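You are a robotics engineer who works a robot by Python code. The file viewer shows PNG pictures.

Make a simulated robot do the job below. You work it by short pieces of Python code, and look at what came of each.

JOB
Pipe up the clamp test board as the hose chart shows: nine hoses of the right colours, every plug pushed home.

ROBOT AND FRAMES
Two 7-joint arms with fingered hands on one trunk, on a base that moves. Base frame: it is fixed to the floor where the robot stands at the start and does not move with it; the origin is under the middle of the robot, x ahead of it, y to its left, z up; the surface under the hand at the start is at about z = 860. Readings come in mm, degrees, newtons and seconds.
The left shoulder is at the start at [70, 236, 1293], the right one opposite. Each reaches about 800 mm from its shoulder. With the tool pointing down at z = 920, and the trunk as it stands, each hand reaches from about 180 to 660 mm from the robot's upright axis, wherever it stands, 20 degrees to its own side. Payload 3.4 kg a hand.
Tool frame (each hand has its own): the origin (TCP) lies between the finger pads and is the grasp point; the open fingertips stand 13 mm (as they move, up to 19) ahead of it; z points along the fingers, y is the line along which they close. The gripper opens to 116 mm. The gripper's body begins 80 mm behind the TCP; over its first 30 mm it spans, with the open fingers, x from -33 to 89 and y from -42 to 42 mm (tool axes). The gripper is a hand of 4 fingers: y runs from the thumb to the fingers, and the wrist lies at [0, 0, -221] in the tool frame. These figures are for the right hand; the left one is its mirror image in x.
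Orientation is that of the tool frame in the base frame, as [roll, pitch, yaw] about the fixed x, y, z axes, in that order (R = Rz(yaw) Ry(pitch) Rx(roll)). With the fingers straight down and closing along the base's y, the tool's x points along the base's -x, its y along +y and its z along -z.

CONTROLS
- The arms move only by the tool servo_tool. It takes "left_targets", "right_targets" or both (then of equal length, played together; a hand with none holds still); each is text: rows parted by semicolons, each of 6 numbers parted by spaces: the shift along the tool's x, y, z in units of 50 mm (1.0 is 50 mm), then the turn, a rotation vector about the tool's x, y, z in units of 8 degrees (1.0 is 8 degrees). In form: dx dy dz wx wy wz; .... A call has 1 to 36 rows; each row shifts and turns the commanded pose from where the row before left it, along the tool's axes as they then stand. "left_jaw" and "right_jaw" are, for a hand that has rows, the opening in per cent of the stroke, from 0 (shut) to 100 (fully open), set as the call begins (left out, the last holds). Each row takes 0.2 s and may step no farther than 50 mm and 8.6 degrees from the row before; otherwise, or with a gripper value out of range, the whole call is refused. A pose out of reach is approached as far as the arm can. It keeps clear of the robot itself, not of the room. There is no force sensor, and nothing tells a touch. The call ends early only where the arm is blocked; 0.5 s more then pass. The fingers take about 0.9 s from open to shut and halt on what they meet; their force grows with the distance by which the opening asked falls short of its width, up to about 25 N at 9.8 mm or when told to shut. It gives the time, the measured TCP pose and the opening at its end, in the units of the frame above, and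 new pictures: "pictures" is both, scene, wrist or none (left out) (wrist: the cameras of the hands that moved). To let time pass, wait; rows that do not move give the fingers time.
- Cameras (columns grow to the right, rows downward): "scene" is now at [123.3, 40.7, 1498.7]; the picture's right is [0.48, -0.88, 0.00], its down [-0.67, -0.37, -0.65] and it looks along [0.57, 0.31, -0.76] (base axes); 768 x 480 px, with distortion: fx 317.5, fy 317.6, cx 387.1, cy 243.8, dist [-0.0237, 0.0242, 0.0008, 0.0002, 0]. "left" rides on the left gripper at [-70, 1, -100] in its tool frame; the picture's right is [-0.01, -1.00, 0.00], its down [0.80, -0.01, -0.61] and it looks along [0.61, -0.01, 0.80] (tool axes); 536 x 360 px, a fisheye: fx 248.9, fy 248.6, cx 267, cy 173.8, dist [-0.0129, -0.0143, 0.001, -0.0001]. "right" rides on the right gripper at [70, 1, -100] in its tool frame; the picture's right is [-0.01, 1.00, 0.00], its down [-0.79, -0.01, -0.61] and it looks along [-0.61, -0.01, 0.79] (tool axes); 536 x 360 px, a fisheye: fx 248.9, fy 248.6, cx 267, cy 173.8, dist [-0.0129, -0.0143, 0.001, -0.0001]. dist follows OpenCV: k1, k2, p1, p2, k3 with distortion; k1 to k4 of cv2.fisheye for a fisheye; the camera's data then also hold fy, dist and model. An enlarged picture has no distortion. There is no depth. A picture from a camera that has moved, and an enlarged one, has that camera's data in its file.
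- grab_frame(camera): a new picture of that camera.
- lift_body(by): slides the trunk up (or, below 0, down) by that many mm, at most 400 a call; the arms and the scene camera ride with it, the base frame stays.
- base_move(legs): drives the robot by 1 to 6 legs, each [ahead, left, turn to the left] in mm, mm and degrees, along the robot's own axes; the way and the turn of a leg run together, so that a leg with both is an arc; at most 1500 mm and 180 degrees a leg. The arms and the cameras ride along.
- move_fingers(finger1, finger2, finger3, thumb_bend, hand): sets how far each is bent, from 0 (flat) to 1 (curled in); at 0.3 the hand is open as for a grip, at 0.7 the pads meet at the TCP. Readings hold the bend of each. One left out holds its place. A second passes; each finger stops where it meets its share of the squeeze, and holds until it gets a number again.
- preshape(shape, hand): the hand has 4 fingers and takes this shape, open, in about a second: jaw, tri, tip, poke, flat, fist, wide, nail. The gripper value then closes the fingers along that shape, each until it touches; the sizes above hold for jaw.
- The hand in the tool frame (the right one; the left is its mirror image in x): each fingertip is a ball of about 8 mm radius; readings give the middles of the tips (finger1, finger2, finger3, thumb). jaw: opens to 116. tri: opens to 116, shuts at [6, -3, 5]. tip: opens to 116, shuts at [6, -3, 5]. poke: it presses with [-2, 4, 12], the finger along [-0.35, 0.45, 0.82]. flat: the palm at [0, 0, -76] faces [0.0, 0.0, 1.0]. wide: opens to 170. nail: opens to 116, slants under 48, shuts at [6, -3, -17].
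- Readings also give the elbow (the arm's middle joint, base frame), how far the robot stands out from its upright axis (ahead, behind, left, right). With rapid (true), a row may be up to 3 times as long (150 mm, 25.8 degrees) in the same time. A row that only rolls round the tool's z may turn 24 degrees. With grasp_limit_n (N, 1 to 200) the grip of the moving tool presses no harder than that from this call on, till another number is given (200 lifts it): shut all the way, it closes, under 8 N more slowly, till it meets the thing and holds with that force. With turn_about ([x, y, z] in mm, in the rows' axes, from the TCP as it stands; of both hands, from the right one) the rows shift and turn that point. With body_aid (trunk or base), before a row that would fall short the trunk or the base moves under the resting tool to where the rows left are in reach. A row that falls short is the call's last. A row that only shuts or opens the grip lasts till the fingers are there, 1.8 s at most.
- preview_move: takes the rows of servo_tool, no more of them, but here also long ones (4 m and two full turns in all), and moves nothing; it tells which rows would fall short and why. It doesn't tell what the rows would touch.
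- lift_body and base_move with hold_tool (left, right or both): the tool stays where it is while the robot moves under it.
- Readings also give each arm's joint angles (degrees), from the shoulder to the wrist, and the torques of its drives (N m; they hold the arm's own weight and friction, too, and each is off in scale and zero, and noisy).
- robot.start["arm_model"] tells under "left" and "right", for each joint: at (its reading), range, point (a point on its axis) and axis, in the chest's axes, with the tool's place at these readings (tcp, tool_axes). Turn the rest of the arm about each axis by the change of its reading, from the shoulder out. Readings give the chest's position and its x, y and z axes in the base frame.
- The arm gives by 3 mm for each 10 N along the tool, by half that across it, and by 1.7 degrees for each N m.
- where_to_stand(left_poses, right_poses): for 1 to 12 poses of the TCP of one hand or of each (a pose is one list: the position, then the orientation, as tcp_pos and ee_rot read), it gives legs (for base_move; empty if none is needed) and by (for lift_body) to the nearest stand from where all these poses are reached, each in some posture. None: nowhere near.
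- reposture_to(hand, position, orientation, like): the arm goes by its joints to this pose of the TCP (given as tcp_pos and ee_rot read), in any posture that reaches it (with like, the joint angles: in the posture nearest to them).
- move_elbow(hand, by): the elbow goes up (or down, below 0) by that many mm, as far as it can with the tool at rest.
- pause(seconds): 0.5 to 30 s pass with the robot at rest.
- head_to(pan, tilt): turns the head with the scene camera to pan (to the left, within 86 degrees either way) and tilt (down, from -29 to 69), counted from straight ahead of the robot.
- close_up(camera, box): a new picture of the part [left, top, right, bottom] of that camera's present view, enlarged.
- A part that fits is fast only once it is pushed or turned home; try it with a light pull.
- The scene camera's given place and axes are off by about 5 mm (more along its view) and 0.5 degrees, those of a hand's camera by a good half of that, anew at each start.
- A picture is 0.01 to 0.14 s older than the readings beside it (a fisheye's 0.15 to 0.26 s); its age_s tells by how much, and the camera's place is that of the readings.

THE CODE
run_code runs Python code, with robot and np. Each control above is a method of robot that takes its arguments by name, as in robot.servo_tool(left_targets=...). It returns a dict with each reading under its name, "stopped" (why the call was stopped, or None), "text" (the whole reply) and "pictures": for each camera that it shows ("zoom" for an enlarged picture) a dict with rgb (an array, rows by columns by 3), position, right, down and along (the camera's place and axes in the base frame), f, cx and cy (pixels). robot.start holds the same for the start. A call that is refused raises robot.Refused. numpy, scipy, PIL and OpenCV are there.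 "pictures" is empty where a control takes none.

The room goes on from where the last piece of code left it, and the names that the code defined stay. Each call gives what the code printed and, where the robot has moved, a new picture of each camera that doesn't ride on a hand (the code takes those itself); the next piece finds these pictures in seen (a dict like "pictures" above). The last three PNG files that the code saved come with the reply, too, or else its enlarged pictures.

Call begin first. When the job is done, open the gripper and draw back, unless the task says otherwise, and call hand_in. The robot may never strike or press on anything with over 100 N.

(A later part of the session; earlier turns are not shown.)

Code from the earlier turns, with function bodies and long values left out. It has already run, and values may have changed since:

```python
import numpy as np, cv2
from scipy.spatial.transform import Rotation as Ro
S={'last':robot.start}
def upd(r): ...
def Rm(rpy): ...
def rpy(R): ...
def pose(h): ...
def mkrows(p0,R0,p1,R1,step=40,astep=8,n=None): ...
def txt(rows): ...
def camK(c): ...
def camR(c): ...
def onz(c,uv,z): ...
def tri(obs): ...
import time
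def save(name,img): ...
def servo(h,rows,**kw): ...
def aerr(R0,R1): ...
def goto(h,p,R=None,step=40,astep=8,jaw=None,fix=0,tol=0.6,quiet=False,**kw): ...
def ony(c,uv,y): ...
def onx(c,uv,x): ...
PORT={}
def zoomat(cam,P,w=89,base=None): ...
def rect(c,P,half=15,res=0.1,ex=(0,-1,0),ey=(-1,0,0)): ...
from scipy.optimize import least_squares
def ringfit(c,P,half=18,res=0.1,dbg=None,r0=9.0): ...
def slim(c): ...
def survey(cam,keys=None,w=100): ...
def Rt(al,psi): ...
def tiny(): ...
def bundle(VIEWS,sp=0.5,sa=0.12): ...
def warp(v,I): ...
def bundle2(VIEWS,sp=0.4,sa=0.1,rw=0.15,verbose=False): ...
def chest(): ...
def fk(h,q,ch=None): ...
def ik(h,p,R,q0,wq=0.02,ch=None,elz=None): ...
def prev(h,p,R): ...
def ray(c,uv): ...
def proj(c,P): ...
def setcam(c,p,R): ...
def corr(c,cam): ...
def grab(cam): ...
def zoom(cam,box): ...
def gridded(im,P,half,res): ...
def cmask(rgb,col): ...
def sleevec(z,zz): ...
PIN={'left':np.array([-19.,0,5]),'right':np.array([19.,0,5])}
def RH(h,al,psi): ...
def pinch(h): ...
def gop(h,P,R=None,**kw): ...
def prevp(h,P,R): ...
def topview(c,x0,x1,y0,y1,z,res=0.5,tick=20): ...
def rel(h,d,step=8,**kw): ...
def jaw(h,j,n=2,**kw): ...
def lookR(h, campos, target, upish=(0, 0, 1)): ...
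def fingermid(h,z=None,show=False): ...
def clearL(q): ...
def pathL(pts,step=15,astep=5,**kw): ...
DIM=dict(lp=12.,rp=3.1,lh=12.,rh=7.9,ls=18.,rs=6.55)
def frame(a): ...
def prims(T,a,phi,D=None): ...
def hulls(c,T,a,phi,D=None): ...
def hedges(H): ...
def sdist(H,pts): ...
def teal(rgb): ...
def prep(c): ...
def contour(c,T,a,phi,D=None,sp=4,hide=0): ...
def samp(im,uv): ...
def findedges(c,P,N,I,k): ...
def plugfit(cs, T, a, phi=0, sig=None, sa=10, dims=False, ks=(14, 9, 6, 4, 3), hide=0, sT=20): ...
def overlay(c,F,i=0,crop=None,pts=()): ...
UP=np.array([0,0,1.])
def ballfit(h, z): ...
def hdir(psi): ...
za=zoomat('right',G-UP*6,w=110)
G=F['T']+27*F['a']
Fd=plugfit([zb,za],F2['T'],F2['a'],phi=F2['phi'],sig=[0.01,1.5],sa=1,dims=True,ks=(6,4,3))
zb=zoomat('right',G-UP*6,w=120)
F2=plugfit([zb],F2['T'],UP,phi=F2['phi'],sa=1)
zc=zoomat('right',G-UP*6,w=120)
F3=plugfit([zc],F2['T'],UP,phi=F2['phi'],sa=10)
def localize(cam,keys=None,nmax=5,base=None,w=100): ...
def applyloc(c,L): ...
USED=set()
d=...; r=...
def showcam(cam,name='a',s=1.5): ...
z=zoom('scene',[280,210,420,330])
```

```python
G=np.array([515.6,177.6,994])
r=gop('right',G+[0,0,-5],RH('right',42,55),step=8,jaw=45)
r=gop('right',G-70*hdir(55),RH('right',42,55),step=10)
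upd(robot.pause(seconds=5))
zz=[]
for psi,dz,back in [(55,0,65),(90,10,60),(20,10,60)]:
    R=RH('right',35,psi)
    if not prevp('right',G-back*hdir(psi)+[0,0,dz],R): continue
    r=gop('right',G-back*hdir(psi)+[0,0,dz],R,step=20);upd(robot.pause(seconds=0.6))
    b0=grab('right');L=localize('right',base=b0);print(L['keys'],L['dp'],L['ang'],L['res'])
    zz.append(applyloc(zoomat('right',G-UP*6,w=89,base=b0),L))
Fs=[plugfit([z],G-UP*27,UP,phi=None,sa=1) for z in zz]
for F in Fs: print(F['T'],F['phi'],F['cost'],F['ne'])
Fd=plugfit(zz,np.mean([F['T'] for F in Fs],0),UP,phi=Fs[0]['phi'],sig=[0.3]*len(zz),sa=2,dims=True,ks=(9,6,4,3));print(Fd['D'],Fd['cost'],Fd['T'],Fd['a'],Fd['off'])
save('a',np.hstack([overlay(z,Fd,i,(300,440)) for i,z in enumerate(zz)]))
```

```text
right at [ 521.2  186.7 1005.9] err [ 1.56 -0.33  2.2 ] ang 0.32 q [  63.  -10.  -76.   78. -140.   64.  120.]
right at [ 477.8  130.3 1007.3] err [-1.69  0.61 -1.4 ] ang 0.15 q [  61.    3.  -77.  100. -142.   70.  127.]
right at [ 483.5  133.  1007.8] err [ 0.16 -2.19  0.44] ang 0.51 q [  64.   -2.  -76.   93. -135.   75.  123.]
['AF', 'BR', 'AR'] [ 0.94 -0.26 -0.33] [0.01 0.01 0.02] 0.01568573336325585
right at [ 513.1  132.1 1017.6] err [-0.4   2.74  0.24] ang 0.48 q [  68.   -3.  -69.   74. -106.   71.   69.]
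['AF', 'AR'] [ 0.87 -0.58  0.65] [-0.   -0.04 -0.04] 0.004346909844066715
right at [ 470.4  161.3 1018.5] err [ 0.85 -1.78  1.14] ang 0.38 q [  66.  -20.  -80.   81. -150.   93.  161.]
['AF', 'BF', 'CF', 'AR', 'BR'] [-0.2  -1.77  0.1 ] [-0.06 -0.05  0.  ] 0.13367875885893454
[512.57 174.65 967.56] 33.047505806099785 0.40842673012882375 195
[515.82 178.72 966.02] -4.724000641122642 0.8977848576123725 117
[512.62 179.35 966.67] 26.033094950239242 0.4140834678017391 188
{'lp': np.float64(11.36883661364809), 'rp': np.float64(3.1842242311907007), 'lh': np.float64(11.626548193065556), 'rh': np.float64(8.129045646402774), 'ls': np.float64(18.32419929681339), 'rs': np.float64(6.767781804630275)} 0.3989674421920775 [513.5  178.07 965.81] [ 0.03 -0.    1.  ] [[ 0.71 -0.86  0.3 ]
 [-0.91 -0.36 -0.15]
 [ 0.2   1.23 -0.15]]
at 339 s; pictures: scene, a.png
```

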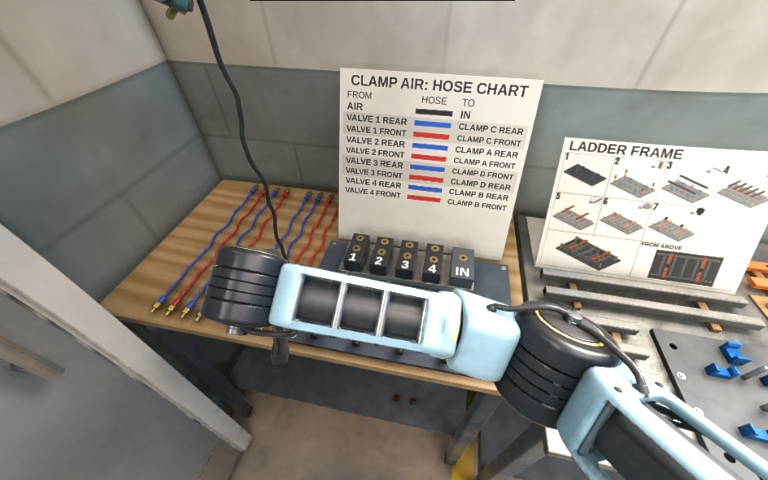

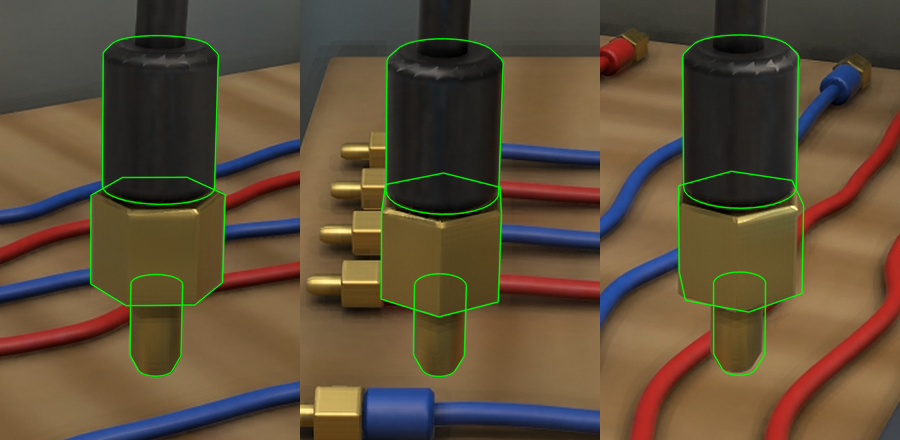

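```python
DIM.update(lp=11.45,rp=3.17,lh=11.6,rh=8.07,ls=18.3,rs=6.76)
SG=27.
def measure(h,T,a=UP,phi=None,sa=1.5,w=120,ks=(14,9,6,4,3),hide=0):
    z=zoomat(h,T+a*21,w=w);F=plugfit([z],T,a,phi=phi,sa=sa,ks=ks,hide=hide);return z,F
def hang_approach(h,T,psi,al=42,phi=None,pre=28):
    R=RH(h,al,psi);d=hdir(psi);lat=hdir(psi+90)
    r=gop(h,T+UP*SG-pre*d,R,step=15,jaw=30,quiet=True);upd(robot.pause(seconds=1.0))
    z,F=measure(h,T,phi=phi,w=110,ks=(30,20,14,9,6,4,3));print('pre',F['T'],F['a'],'cost %.2f'%F['cost'],F['ne'])
    ims=[overlay(z,F,crop=(360,500))]
    if F['cost']>0.75 or F['ne']<110: save('a',np.hstack(ims));return None,F
    r=gop(h,F['T']+F['a']*SG+0.5*d,R,step=8,quiet=True)
    for it in range(6):
        upd(robot.pause(seconds=0.6))
        z,F=measure(h,F['T'],phi=F['phi']);e=F['T']+F['a']*SG-pinch(h);e3=np.array([e@d,e@lat,e[2]])
        print('ahead,left,up',e3,'cost %.2f'%F['cost'],F['ne'])
        if F['cost']>0.75: break
        if -2<e3[0]<0.8 and abs(e3[1])<1.5 and abs(e3[2])<2:
            ims.append(overlay(z,F,crop=(400,500),pts=[pinch(h)]));save('a',np.hstack(ims));return True,F
        rel(h,(e+0.5*d)*0.8)
    ims.append(overlay(z,F,crop=(400,500),pts=[pinch(h)]));save('a',np.hstack(ims));return False,F
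def closeon(h,F,lim=25):
    r=jaw(h,20,2);r=jaw(h,0,1,grasp_limit_n=lim);print(r[h+'_width'],r[h+'_fingertips']);upd(robot.pause(seconds=0.6))
    z,F2=measure(h,F['T'],phi=F['phi'],sa=8,ks=(20,14,9,6,4,3));p,R=pose(h)
    print('in hand',R.T@(F2['T']+F2['a']*SG-pinch(h)),'axis',F2['a'],'cost %.2f'%F2['cost'],F2['ne'],F2['sd'])
    save('b',overlay(z,F2,pts=[pinch(h)]));return F2
r=gop('right',G-60*hdir(55),RH('right',42,55),step=20)
ok,F=hang_approach('right',Fd['T'],55,phi=Fd['phi'])
if ok: F2=closeon('right',F)
```

```text
right at [ 483.7  137.  1007. ] err [-1.53 -0.88 -1.7 ] ang 0.30 q [  65.    2.  -80.   98. -139.   68.  129.]
pre [519.73 180.53 966.12] [-0.03  0.    1.  ] cost 0.11 184
ahead,left,up [ 8.4 -0.5 -3.4] cost 0.51 64
ahead,left,up [-2.36  0.71 -0.72] cost 0.58 103
ahead,left,up [ 0.3  -0.38  0.44] cost 0.68 74
0.4 [[19.5, 4.0, 4.5], [-19.3, 5.0, 4.9], [-18.7, -5.5, 5.6], [18.3, -4.7, 4.1]]
in hand [ 10.96   0.57 -16.89] axis [-0.2  -0.28  0.94] cost 0.81 137 [0.09 0.13 0.06 0.12 0.18]
at 368 s; pictures: scene, a.png, b.png
```

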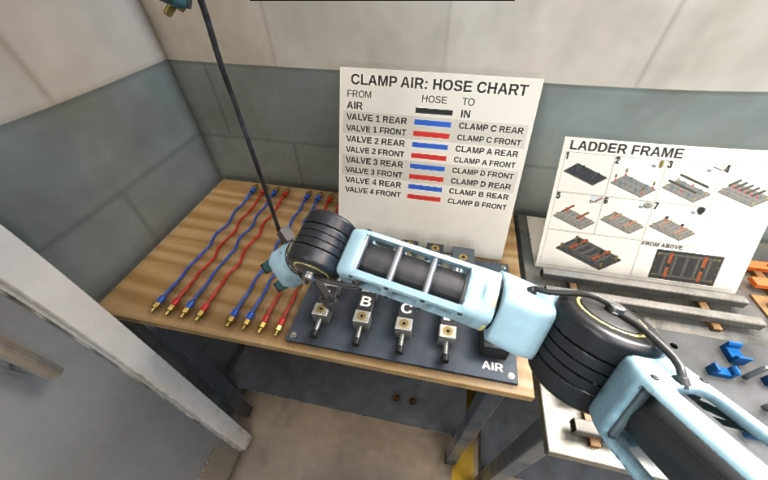

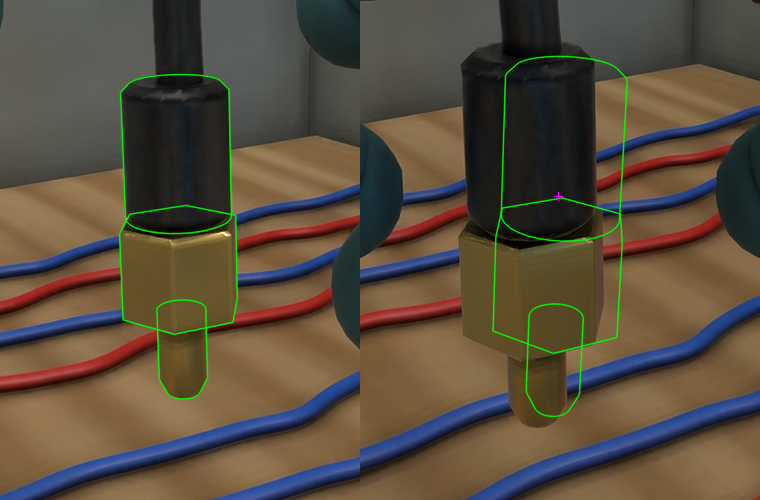

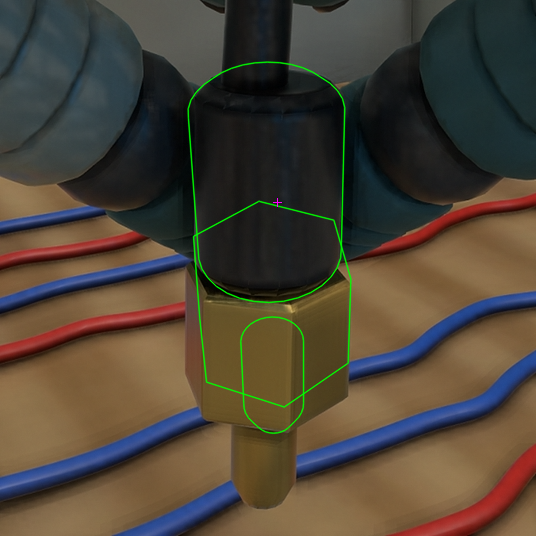

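```python
r=jaw('right',35,4)
r=gop('right',G-30*hdir(55),step=8)
def brass_xy(rgb):
    return None
t0=time.time();ims=[]
for i in range(8):
    r=upd(robot.pause(seconds=0.5 if i<4 else 0.6))
    if i==4: upd(robot.pause(seconds=12))
    z=zoom('right',[222,90,312,180]);ims.append(z['rgb'][::-1,::-1][:,118:418]);print(r['clock'],end=' ')
print(time.time()-t0)
save('a',cv2.resize(np.hstack(ims),None,fx=0.6,fy=0.6,interpolation=cv2.INTER_AREA))
```

```text
right at [ 502.2  160.8 1009. ] err [-0.27 -1.65  0.3 ] ang 0.00 q [  67.   -3.  -80.   89. -138.   65.  126.]
373.5 375.0 376.4 377.9 379.4 393.3 394.8 396.4 34.57740306854248
at 397 s; pictures: scene, a.png
```

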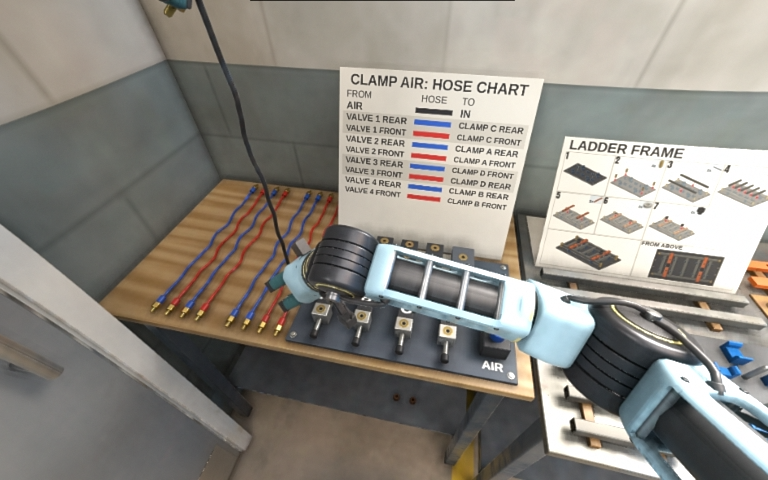

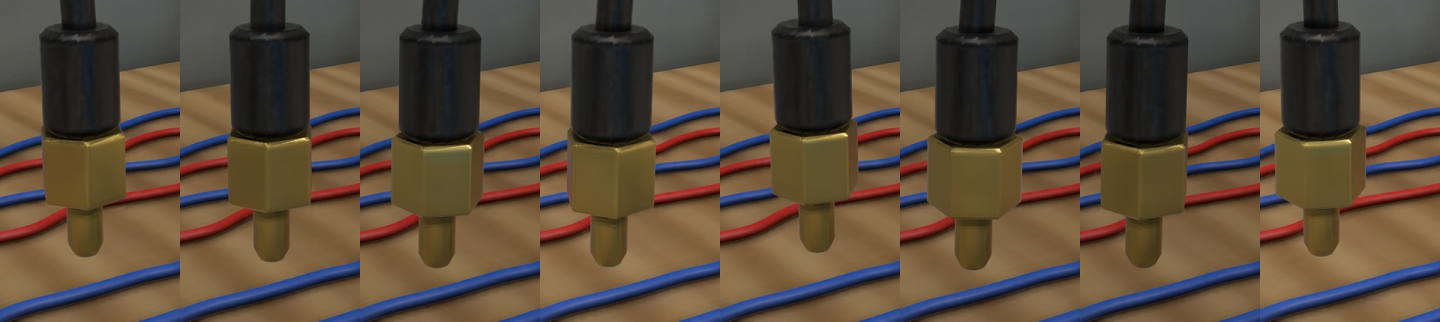

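```python
def coarse(c,T,a,dep=14,win=110,hide=0,phis=(0,20,40),dstep=2.5):
    prep(c)
    if 'S' not in c:
        gx=cv2.Sobel(c['sm'],cv2.CV_32F,1,0)/8;gy=cv2.Sobel(c['sm'],cv2.CV_32F,0,1)/8;c['S']=[]
        for o in range(12):
            t=o*np.pi/12;g=np.linalg.norm(gx*np.cos(t)+gy*np.sin(t),axis=2);gt=np.linalg.norm(-gx*np.sin(t)+gy*np.cos(t),axis=2)
            s=np.clip(g-0.8*gt-0.7,0,4);s=cv2.GaussianBlur(cv2.dilate(s,np.ones((3,3))),(0,0),1.0);s[c['occ']]=1.0
            c['S'].append(np.pad(s,400))
    M=T+a*20;v=M-c['position'];D=np.linalg.norm(v);v/=D;best=(-1,)
    for dd in np.arange(-dep,dep+0.1,dstep):
        for ph in phis:
            P,N,I=contour(c,T+v*dd,a,ph,sp=6,hide=hide);sc=np.zeros((2*win+1,2*win+1),np.float32)
            o=np.round(np.arctan2(N[:,1],N[:,0])/(np.pi/12)).astype(int)%12;Pi=np.clip(np.round(P).astype(int),-250,[c['rgb'].shape[1]+250,c['rgb'].shape[0]+250])+400
            for (x,y),k in zip(Pi,o): sc+=c['S'][k][y-win:y+win+1,x-win:x+win+1]
            sc/=len(P);_,mx,_,loc=cv2.minMaxLoc(sc)
            if mx>best[0]: best=(mx,dd,ph,np.array(loc)-win)
    mx,dd,ph,sh=best;w=ray(c,proj(c,M)[0]+sh)[0]
    return c['position']+w*(D+dd)-a*20,ph,mx
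def fit1(z,T,a=UP,sa=3,dep=14,win=110,hide=0):
    T1,ph,mx=coarse(z,np.array(T,float),a,dep,win,hide)
    F=plugfit([z],T1,a,phi=ph,sa=sa,ks=(8,6,4,3),hide=hide);F['mx']=mx;return F
def measure(h,T,a=UP,sa=3,w=120,dep=14,win=110,hide=0):
    z=zoomat(h,T+a*21,w=w);return z,fit1(z,T,a,sa,dep,win,hide)
def good(F): return F['cost']<0.45 and F['ne']>=120
z,F=measure('right',G-UP*27);print(F['T'],F['a'],F['cost'],F['ne'],F['mx'])
ims=[overlay(z,F,crop=(360,500))]
Tn=F['T'].copy()
r=gop('right',G-80*hdir(55),step=15)
ST=np.array([545,212,852.])
rel('left',np.r_[(ST-Tn)[:2],0],step=6)
rel('left',[0,0,ST[2]+15-Tn[2]],step=12)
r=gop('right',ST+[0,0,85]-60*hdir(55),RH('right',32,55),step=15)
upd(robot.pause(seconds=1))
z,F=measure('right',ST+[0,0,15],w=110);print(F['T'],F['a'],F['cost'],F['ne'],F['mx'])
ims.append(overlay(z,F,crop=(360,500)));save('a',np.hstack(ims))
```

```text
[513.52 178.93 966.33] [ 0.02 -0.03  1.  ] 0.11638506913290407 171 3.428457021713257
right at [ 473.9  120.8 1009.5] err [ 0.11 -0.69  0.8 ] ang 0.00 q [  65.    5.  -80.  103. -140.   69.  131.]
right at [517.4 173.7 949.9] err [ 1.4  -0.55  0.17] ang 0.20 q [  66.  -12.  -82.   69. -130.   64.  117.]
[543.57 214.93 864.01] [ 0.01 -0.04  1.  ] 0.23736594196538158 128 3.7803516387939453
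at 415 s; pictures: scene, a.png
```

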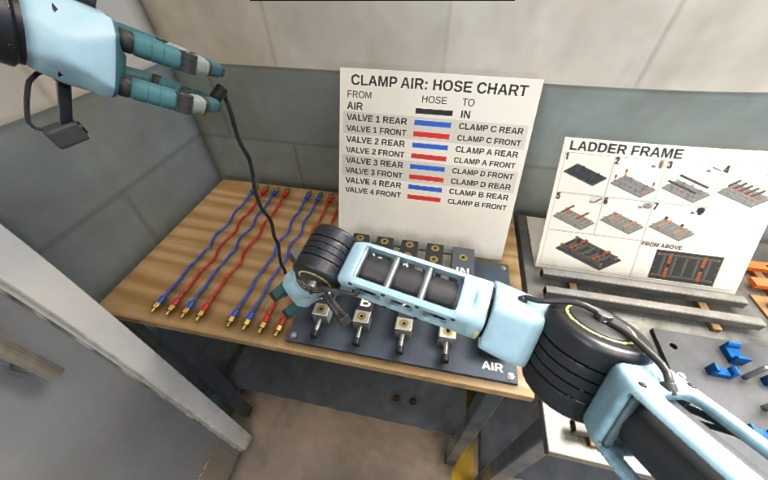

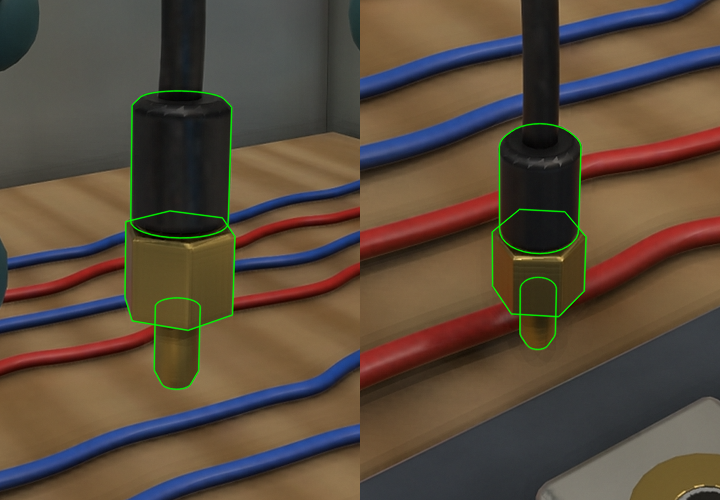

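```python
ims=[]
for dz in [-9,-2.5,-2]:
    rel('left',[0,0,dz],step=3);upd(robot.pause(seconds=1))
    z,F=measure('right',F['T']+[0,0,dz*0.7],w=100,sa=8,win=60);print(pinch('left'),F['T'],F['a'],'%.2f'%F['cost'],F['ne'],F['phi'])
    ims.append(overlay(z,F,crop=(300,400)))
save('a',np.hstack(ims))
```

```text
[ 530.09  224.73 1288.25] [552.47 214.04 855.05] [-0.    0.04  1.  ] 0.19 135 39.42202485957327
[ 530.89  224.23 1287.05] [547.42 214.02 853.97] [-0.02 -0.05  1.  ] 0.27 132 -3.4784261466294475
[ 530.39  224.54 1285.56] [536.84 216.34 851.54] [ 0.02 -0.05  1.  ] 0.29 134 39.451814241131714
at 430 s; pictures: scene, a.png
```

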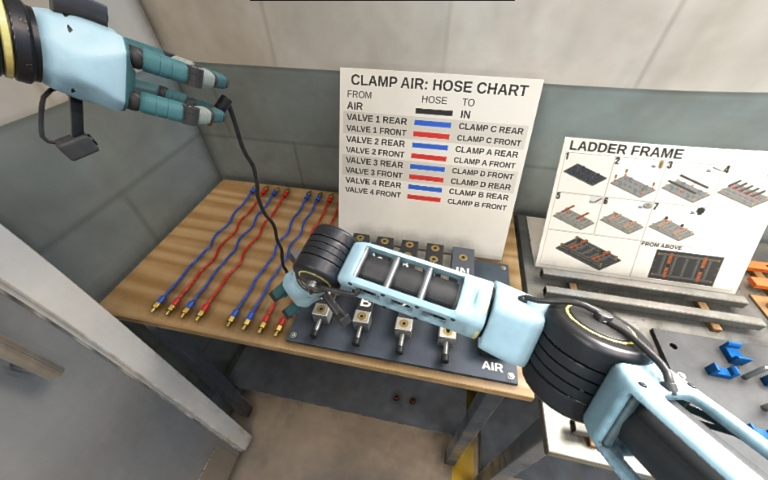

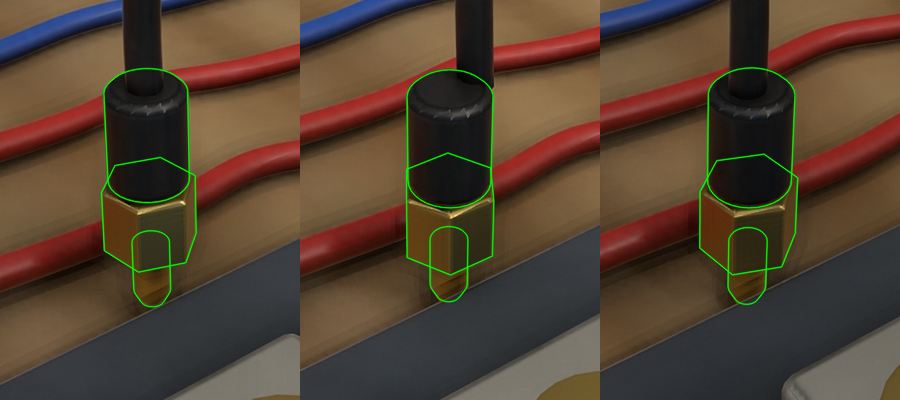

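```python
ims=[]
rel('left',[0,0,-2.5],step=3)
for i in range(3):
    upd(robot.pause(seconds=1.5))
    z,F=measure('right',np.array([544,214,852.]),w=100,sa=8,win=90);print(pinch('left'),F['T'],F['a'],'%.2f'%F['cost'],F['ne'],F['phi'])
    ims.append(overlay(z,F,crop=(300,400)))
save('a',np.hstack(ims))
```

```text
[ 529.49  224.54 1282.16] [553.4  212.86 849.61] [-0.06 -0.02  1.  ] 0.17 108 1.450837094574817
[ 529.49  224.54 1282.16] [553.37 212.82 849.65] [-0.06 -0.02  1.  ] 0.16 108 1.236154155458455
[ 529.49  224.54 1282.16] [553.4  212.86 849.51] [-0.06 -0.01  1.  ] 0.18 108 1.3090784855073607
at 439 s; pictures: scene, a.png
```

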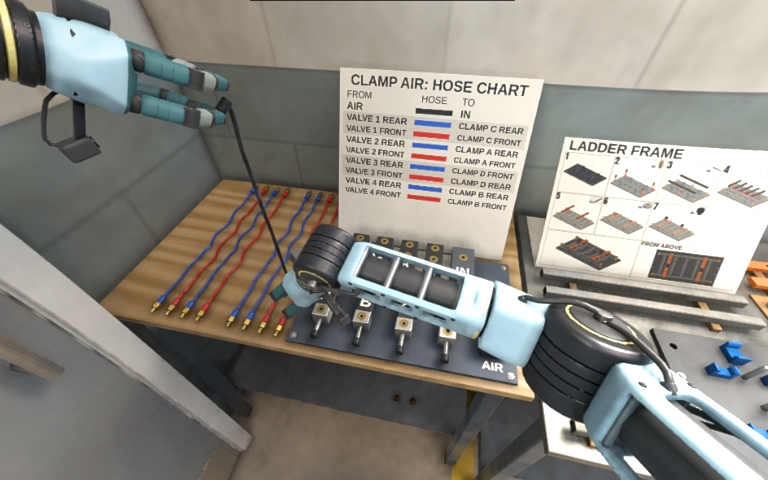

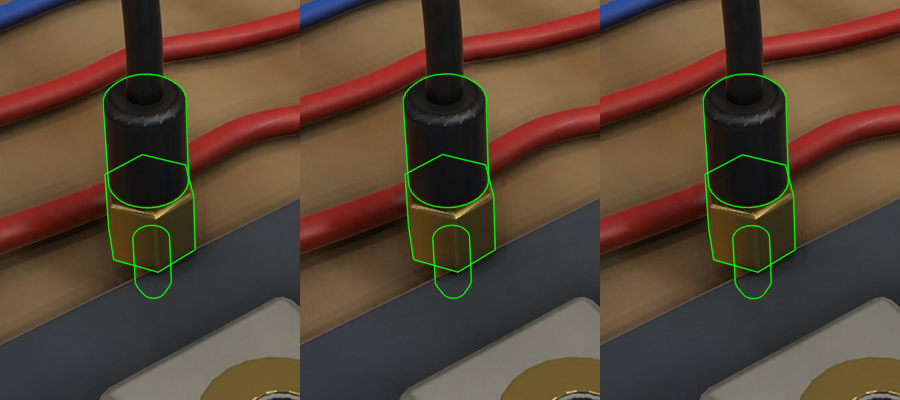

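```python
def hang_approach(h,T,psi,al=42,pre=28,a=UP,first=True):
    R=RH(h,al,psi);d=hdir(psi);lat=hdir(psi+90);ims=[]
    if first:
        r=gop(h,T+a*SG-pre*d+[0,0,12],R,step=12,jaw=28,quiet=True);upd(robot.pause(seconds=0.6))
        z,F=measure(h,T,a,w=110,sa=5);print('pre',F['T'],F['a'],'cost %.2f'%F['cost'],F['ne'])
        ims=[overlay(z,F,crop=(360,500))]
        if F['cost']>0.45 or F['ne']<100: save('a',np.hstack(ims));return None,F
        T,a=F['T'],F['a']
    r=gop(h,T+a*SG+0.5*d,R,step=6,quiet=True);res=False
    for it in range(6):
        upd(robot.pause(seconds=0.6))
        z,F=measure(h,T,a,sa=5,dep=8,win=70);T,a=F['T'],F['a'];e=T+a*SG-pinch(h);e3=np.array([e@d,e@lat,e[2]])
        print('ahead,left,up',e3,'cost %.2f'%F['cost'],F['ne'],a)
        if F['cost']>0.45 or F['ne']<100: break
        if -1.8<e3[0]<1.0 and abs(e3[1])<1.6 and abs(e3[2])<2.2: res=True;break
        rel(h,(e+0.4*d)*0.8)
    ims.append(overlay(z,F,crop=(400,500),pts=[pinch(h)]));save('a',np.hstack(ims));return res,F
def closeon(h,F,lim=25):
    r=jaw(h,17,3);r=jaw(h,0,1,grasp_limit_n=lim);print(r[h+'_width'],r[h+'_fingertips']);upd(robot.pause(seconds=0.6))
    z,F2=measure(h,F['T'],F['a'],sa=8,dep=10,win=80);p,R=pose(h)
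    print('in hand',R.T@(F2['T']+F2['a']*SG-pinch(h)),'axis',F2['a'],'cost %.2f'%F2['cost'],F2['ne'],F2['sd'])
    save('b',overlay(z,F2,pts=[pinch(h)]));return F2
T=F['T']+[0,0,1.5]
r=gop('right',T+[0,0,70]-55*hdir(75),RH('right',40,75),step=15,jaw=28)
ok,F=hang_approach('right',T,75,a=F['a'],al=40)
```

```text
right at [537.5 170.7 933.4] err [-2.37  0.22 -1.95] ang 0.41 q [  63.   -8.  -79.   64. -116.   50.   82.]
pre [552.94 219.38 858.99] [-0.05 -0.05  1.  ] cost 0.59 121
at 442 s; pictures: scene, a.png
```

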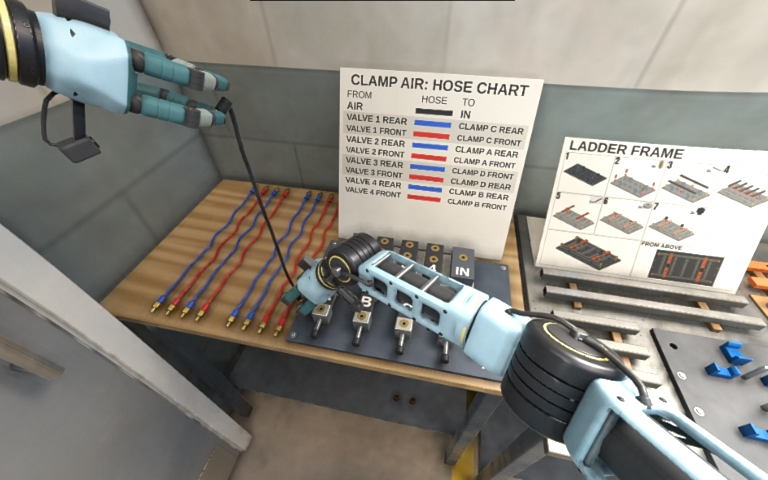

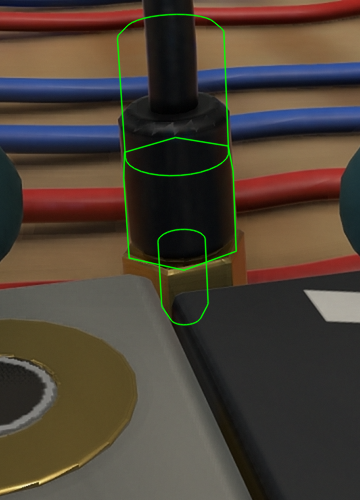

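```python
rel('right',np.array([0,0,50])-8*hdir(75),step=12)
rel('left',[7,-1.5,0],step=2);upd(robot.pause(seconds=1))
rel('left',[0,0,54],step=4);upd(robot.pause(seconds=1))
T=np.array([552,213,902.]);ims=[]
for i in range(4):
    z,F=measure('right',T,w=100,sa=5);T=F['T'];print(F['T']+27*F['a'],F['a'],'%.2f'%F['cost'],F['ne'],F['phi'],S['last']['clock'])
    ims.append(overlay(z,F,crop=(300,440)));upd(robot.pause(seconds=0.5+0.15*i))
save('a',np.hstack(ims))
```

```text
[554.34 207.23 930.96] [0.01 0.01 1.  ] 0.12 198 17.181321688604562 450.0
[551.06 213.55 930.52] [-0.   -0.04  1.  ] 0.18 191 -2.0001828884797397 453.5
[552.66 208.4  930.63] [0.02 0.   1.  ] 0.25 202 49.873061978009076 457.4
[552.71 214.49 930.9 ] [-0.02 -0.03  1.  ] 0.13 187 18.422657475311393 460.9
at 465 s; pictures: scene, a.png
```

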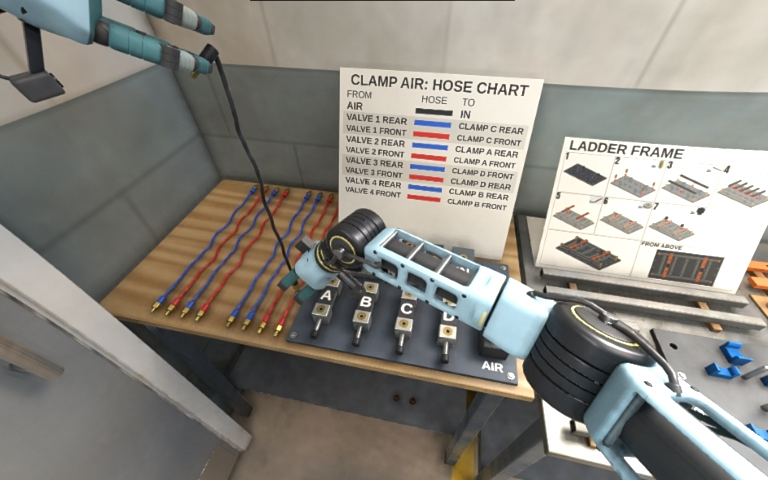

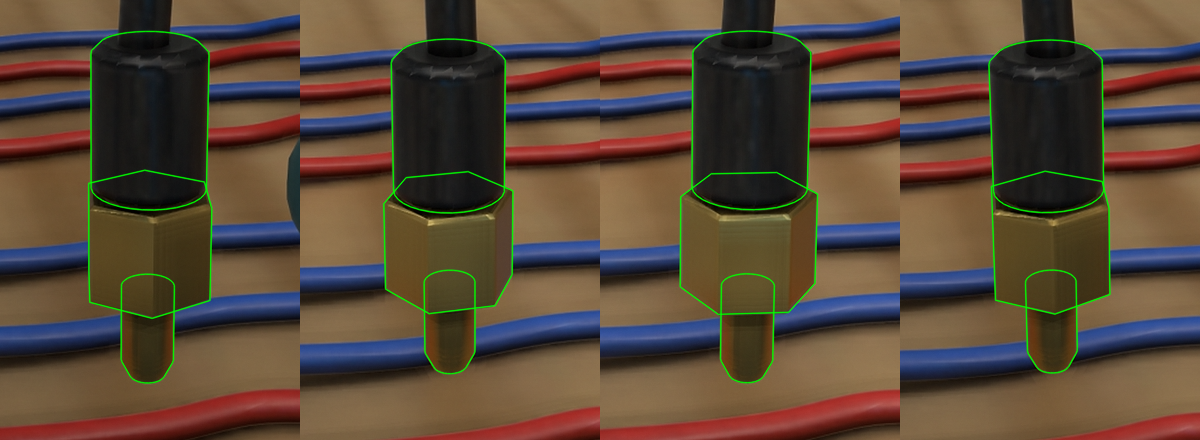

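```python
def mkrows_s(p0,R0,p1,R1,step=25,astep=6,ramp=6,pv=None):
    # smooth start and stop (one swing period); pv: tool point that goes straight
    pv=np.zeros(3) if pv is None else pv
    rv=Ro.from_matrix(R0.T@R1).as_rotvec();a0=p0+R0@pv;a1=p1+R1@pv
    n=int(max(ramp,np.ceil(np.linalg.norm(a1-a0)/step),np.ceil(np.degrees(np.linalg.norm(rv))/astep)))
    w=np.convolve(np.ones(n),np.ones(ramp));s=np.cumsum(w)/w.sum();rows=[];p,R=p0,R0
    for t in s:
        Rn=R0@Ro.from_rotvec(rv*t).as_matrix();pn=a0+(a1-a0)*t-Rn@pv
        rows.append(list(R.T@(pn-p)/50)+list(np.degrees(Ro.from_matrix(R.T@Rn).as_rotvec())/8));p,R=pn,Rn
    return rows
def sm(h,P,R=None,step=25,astep=6,quiet=False,**kw):
    p0,R0=pose(h);R=R0 if R is None else R;P=np.array(P,float)
    rows=mkrows_s(p0,R0,P-R@PIN[h],R,step,astep,pv=PIN[h])
    t=robot.preview_move(**{h+'_targets':txt(rows[:36])})['text']
    if not t.startswith('every row'): print('PREVIEW',t[:400]);raise RuntimeError('reach')
    r=servo(h,rows,**kw)
    if not quiet: print(h,'pinch',pinch(h),'err',pinch(h)-P,'q',np.round(r[h+'_joint angles']),'clear %.0f'%clearL(r['left_joint angles']) if h=='left' else '')
    if r['stopped']: raise RuntimeError('stopped')
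    return r
def srel(h,d,**kw): return sm(h,pinch(h)+np.array(d,float),**kw)
ST=np.array([463,213,852.])
srel('right',np.array([0,0,30])-75*hdir(75))
sm('right',ST+[0,0,75]-60*hdir(48),RH('right',36,48))
srel('left',[ST[0]-552.6,ST[1]-211,-40],step=10)
T=ST+[0,0,12];ims=[]
for i in range(3):
    upd(robot.pause(seconds=0.5+0.15*i))
    z,F=measure('right',T,w=100,sa=5);T=F['T'];print(F['T'],F['a'],'%.2f'%F['cost'],F['ne'],F['phi'],S['last']['clock'])
    ims.append(overlay(z,F,crop=(400,500)))
save('a',np.hstack(ims))
```

```text
right pinch [525.64 106.88 970.95] err [ 2.39 -0.25  0.9 ] q [  66.    6.  -76.   85. -115.   58.   89.] 
right pinch [421.2  166.12 925.11] err [-1.65 -2.29 -1.89] q [  58.  -11.  -88.   89. -149.   73.  141.] 
left pinch [ 449.09  224.64 1296.36] err [ 2.7 -1.6  0.3] q [ 81. 111. -40. 129. -52.  58.  83.] clear 67
[464.15 211.7  862.3 ] [ 0.01 -0.03  1.  ] 0.29 150 -4.301015465990174 479.5
[470.55 212.52 861.85] [-0.02  0.02  1.  ] 0.22 145 23.614479839204435 483.1
[463.61 215.54 862.21] [-0.01 -0.04  1.  ] 0.24 149 4.68557449459637 486.8
at 488 s; pictures: scene, a.png
```

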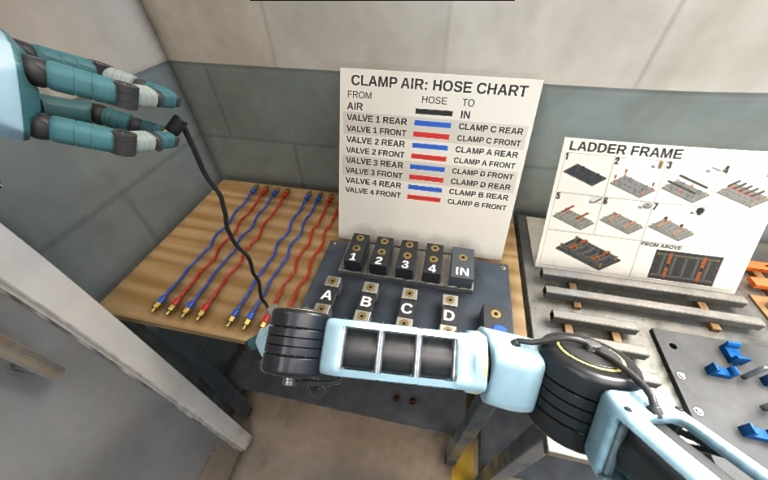

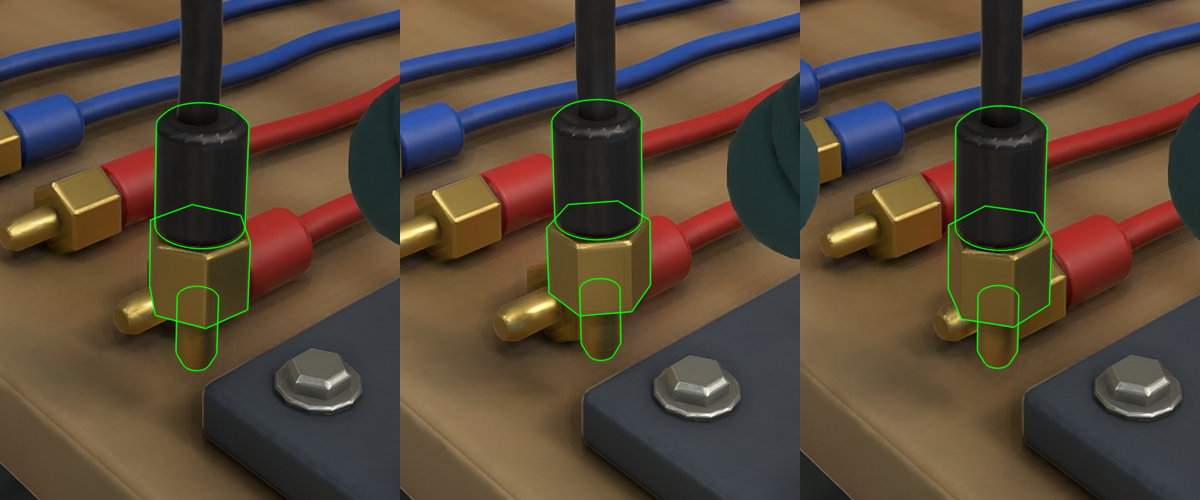

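```python
rel('left',[-2,0,1283-pinch('left')[2]],step=3);upd(robot.pause(seconds=2));print(pinch('left'))
for i in range(2):
    z,F=measure('right',np.array([464,213,852.]),w=100,sa=8);print(F['T'],F['a'],'%.2f'%F['cost'],F['ne'],F['phi']);upd(robot.pause(seconds=0.5))
ok,F=hang_approach('right',F['T'],48,a=F['a'],al=42)
```

```text
[ 445.29  224.54 1283.26]
[461.01 214.12 850.15] [-0.01  0.05  1.  ] 0.24 144 8.074435115714122
[461.03 214.14 850.12] [-0.01  0.05  1.  ] 0.23 144 7.691512734737604
pre [460.96 213.92 850.92] [-0.02  0.05  1.  ] cost 0.31 186
ahead,left,up [-2.46  0.43 -0.93] cost 0.23 214 [-0.02  0.04  1.  ]
ahead,left,up [-0.71 -0.5   1.89] cost 0.21 211 [-0.02  0.04  1.  ]
at 502 s; pictures: scene, a.png
```

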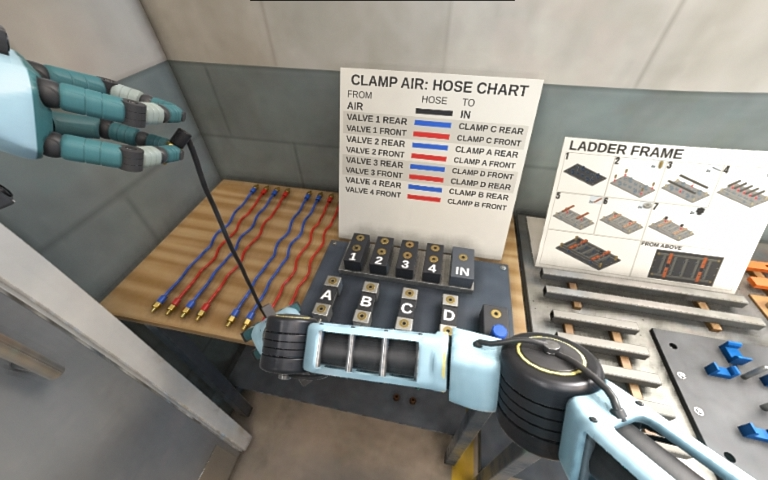

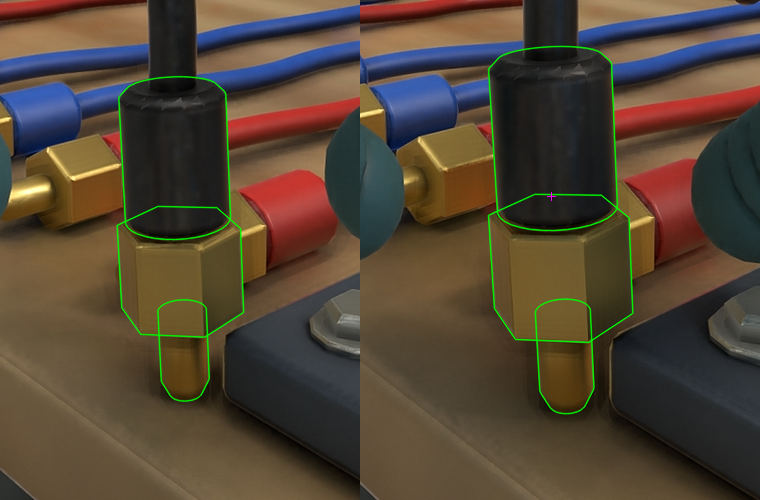

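```python
F2=closeon('right',F)
```

```text
6.8 [[19.1, 11.6, 4.1], [-19.2, 5.2, 4.7], [-19.3, -4.7, 3.8], [19.0, -11.1, 4.2]]
in hand [-0.42  1.26 -2.61] axis [-0.02  0.04  1.  ] cost 0.13 151 [0.06 0.07 0.04 0.14 0.16]
at 505 s; pictures: scene, b.png
```

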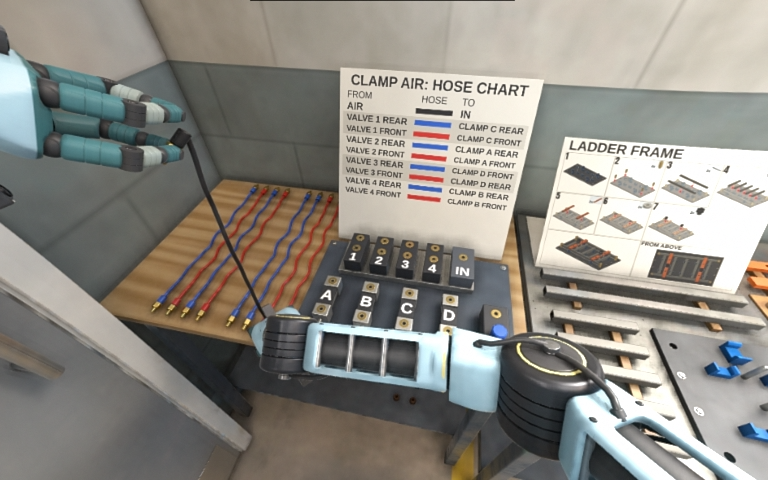

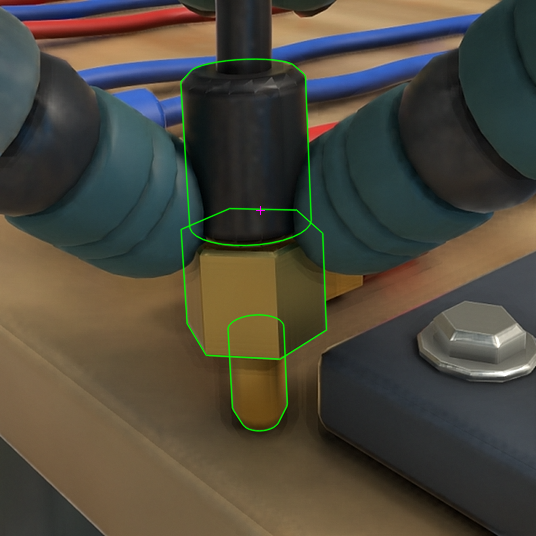

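```python
r=upd(robot.move_fingers(hand='right',finger2=0.55,finger3=0.55));print(r['right_bend'],r['right_fingertips'])
upd(robot.pause(seconds=1))
def inhand(h,F=None,name='b',sa=6,dep=6,win=50,hide=0):
    p,R=pose(h)
    if F is not None: T,a=F['T'],F['a']
    else: T,a=p+R@HOLD[h][0],R@HOLD[h][1]
    z,F2=measure(h,T,a,sa=sa,dep=dep,win=win,hide=hide)
    if F2['cost']<0.45: HOLD[h]=(R.T@(F2['T']-p),R.T@F2['a'])
    print(h,'in hand tip',R.T@(F2['T']-p),'axis',np.round(R.T@F2['a'],3).tolist(),'cost %.2f'%F2['cost'],F2['ne'])
    if name: save(name,overlay(z,F2))
    return z,F2
HOLD={}
p,R=pose('right');print(R.T@(F2['T']-p),R.T@F2['a'])
z,F3=inhand('right',F2)
```

```text
[0.68, 0.6, 0.61, 0.67] [[19.1, 11.6, 4.1], [-20.0, 22.5, 5.0], [-19.4, -22.0, 5.1], [18.9, -10.7, 4.0]]
[35.13 -1.98 21.45] [-0.68  0.04 -0.74]
right in hand tip [34.79 -1.79 22.15] axis [-0.666, 0.025, -0.745] cost 0.20 148
at 507 s; pictures: scene, b.png
```

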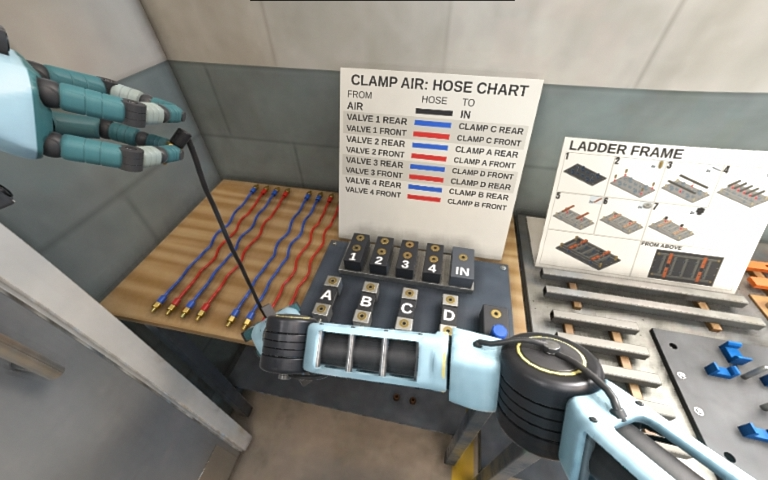

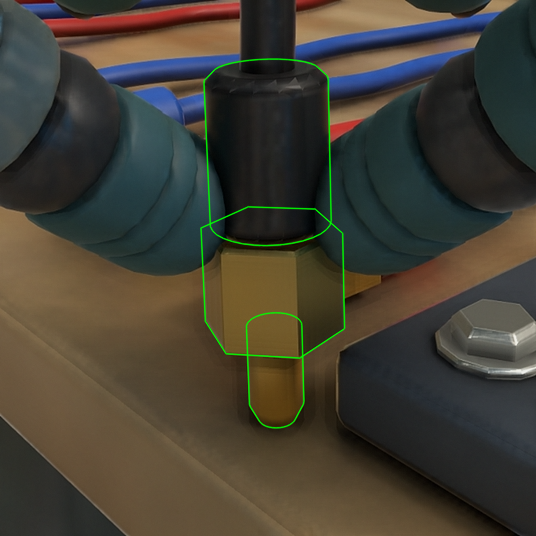

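```python
from scipy.spatial.transform import Slerp
def dual(way,step=25,astep=6,ramp=6,dry=False,**kw):
    # way: list of (leftP,leftR,rightP,rightR); None keeps the last
    cur=[pinch('left'),pose('left')[1],pinch('right'),pose('right')[1]];W=[cur]
    for w in way: W.append([np.array(w[i],float) if w[i] is not None else W[-1][i] for i in range(4)])
    dt=[max(1,np.linalg.norm(b[0]-a[0])/step,np.linalg.norm(b[2]-a[2])/step,aerr(a[1],b[1])/astep,aerr(a[3],b[3])/astep) for a,b in zip(W[:-1],W[1:])]
    t=np.r_[0,np.cumsum(dt)];n=int(np.ceil(t[-1]));n=max(n,ramp)
    ts=np.r_[np.zeros(ramp-1),np.linspace(0,t[-1],n+1),np.full(ramp-1,t[-1])];rows={};paths={}
    for h,i in (('left',0),('right',2)):
        P=np.array([np.interp(ts,t,[w[i][k] for w in W]) for k in range(3)]).T
        Rs=Slerp(t,Ro.from_matrix([w[i+1] for w in W]))(ts)
        Ps=[P[j:j+ramp].mean(0) for j in range(len(ts)-ramp+1)];Rr=[Rs[j:j+ramp].mean().as_matrix() for j in range(len(ts)-ramp+1)]
        paths[h]=np.array(Ps);p,R=pose(h);rr=[]
        for Pn,Rn in zip(Ps[1:],Rr[1:]):
            pn=Pn-Rn@PIN[h];rr.append(list(R.T@(pn-p)/50)+list(np.degrees(Ro.from_matrix(R.T@Rn).as_rotvec())/8));p,R=pn,Rn
        if np.abs(rr).max()>1e-4: rows[h]=rr
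    print('max span %.0f'%np.linalg.norm(paths['left']-paths['right'],axis=1).max(),'rows',len(paths['left'])-1)
    N=len(paths['left'])-1
    for i in range(0,N,36):
        a={h+'_targets':txt(rows[h][i:i+36]) for h in rows}
        tx=robot.preview_move(**a)['text']
        if 'short' in tx or 'in reach' not in tx: print('PREVIEW',tx[:500]);raise RuntimeError('reach')
        if dry: return
        r=upd(robot.servo_tool(**a,**kw))
        if r['stopped']: print('STOPPED',r['stopped']);raise RuntimeError('stopped')
    print('L',pinch('left'),pinch('left')-W[-1][0],np.round(r['left_joint angles']),'clear %.0f'%clearL(r['left_joint angles']),'\nR',pinch('right'),pinch('right')-W[-1][2],np.round(r['right_joint angles']))
    return r
RL=lambda al,psi:RH('left',al,psi)
RR=lambda al,psi:RH('right',al,psi)
r=upd(robot.move_fingers(hand='left',finger2=0.55,finger3=0.55));print(r['left_fingertips'])
dual([(None,None,[461,205,930],None),([480,255,1230],RL(55,-55),[470,60,990],RR(42,65)),([490,265,1090],RL(45,-60),[490,-40,1100],RR(42,75))])
upd(robot.pause(seconds=1))
c1=grab('left');c2=grab('right');save('a',np.hstack([c1['rgb'][::-1,::-1],c2['rgb'][::-1,::-1]]))
```

```text
[[-18.9, 10.0, 3.6], [19.0, 13.2, 4.1], [19.0, -18.0, 4.1], [-18.6, -11.0, 3.4]]
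max span 408 rows 20
L [ 491.53  266.09 1090.47] [1.53 1.09 0.47] [ 68.  99. -65. 114. -51.  61.  36.] clear 45 
R [ 489.53  -41.5  1100.56] [-0.47 -1.5   0.56] [ 81.  39. -73. 117. -92.  61.  92.]
at 514 s; pictures: scene, a.png
```

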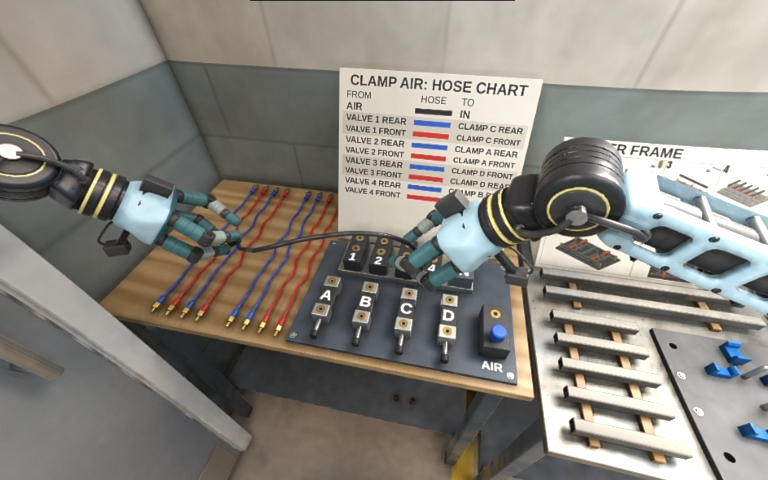

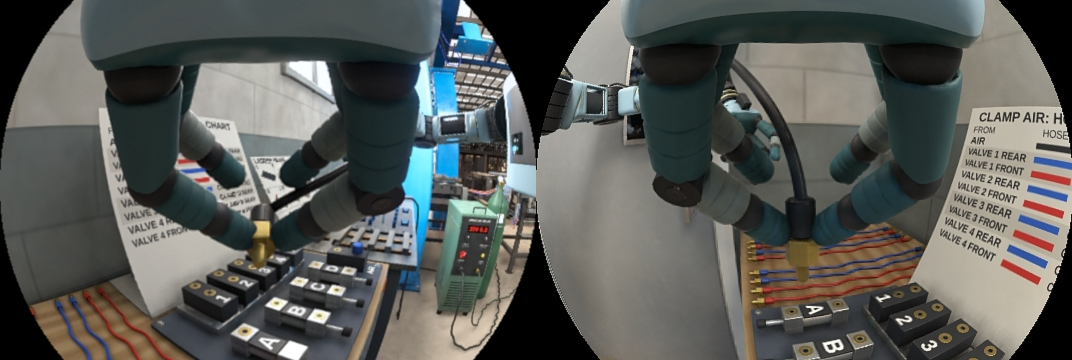

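```python
z,F3=inhand('right',name=None)
dual([([490,262,1000],RL(43,-60),[470,20,1180],RR(40,75)),([480,250,930],RL(42,-55),[450,100,1230],RR(35,70))])
upd(robot.pause(seconds=1))
z,F3=inhand('right',name=None)
c1=grab('left');c2=grab('right');save('a',np.hstack([c1['rgb'][::-1,::-1],c2['rgb'][::-1,::-1]]))
```

```text
right in hand tip [36.15 -1.26 23.33] axis [-0.703, 0.02, -0.71] cost 0.28 144
max span 337 rows 13
L [478.42 251.13 927.77] [-1.58  1.13 -2.23] [ 54.  95. -79. 116. -61.  36.  33.] clear 54 
R [ 449.32  100.39 1229.36] [-0.68  0.39 -0.64] [106.   3. -70.  89. -86.  77. 110.]
right in hand tip [38.17 -1.84 20.81] axis [-0.794, 0.026, -0.607] cost 0.37 151
at 522 s; pictures: scene, a.png
```

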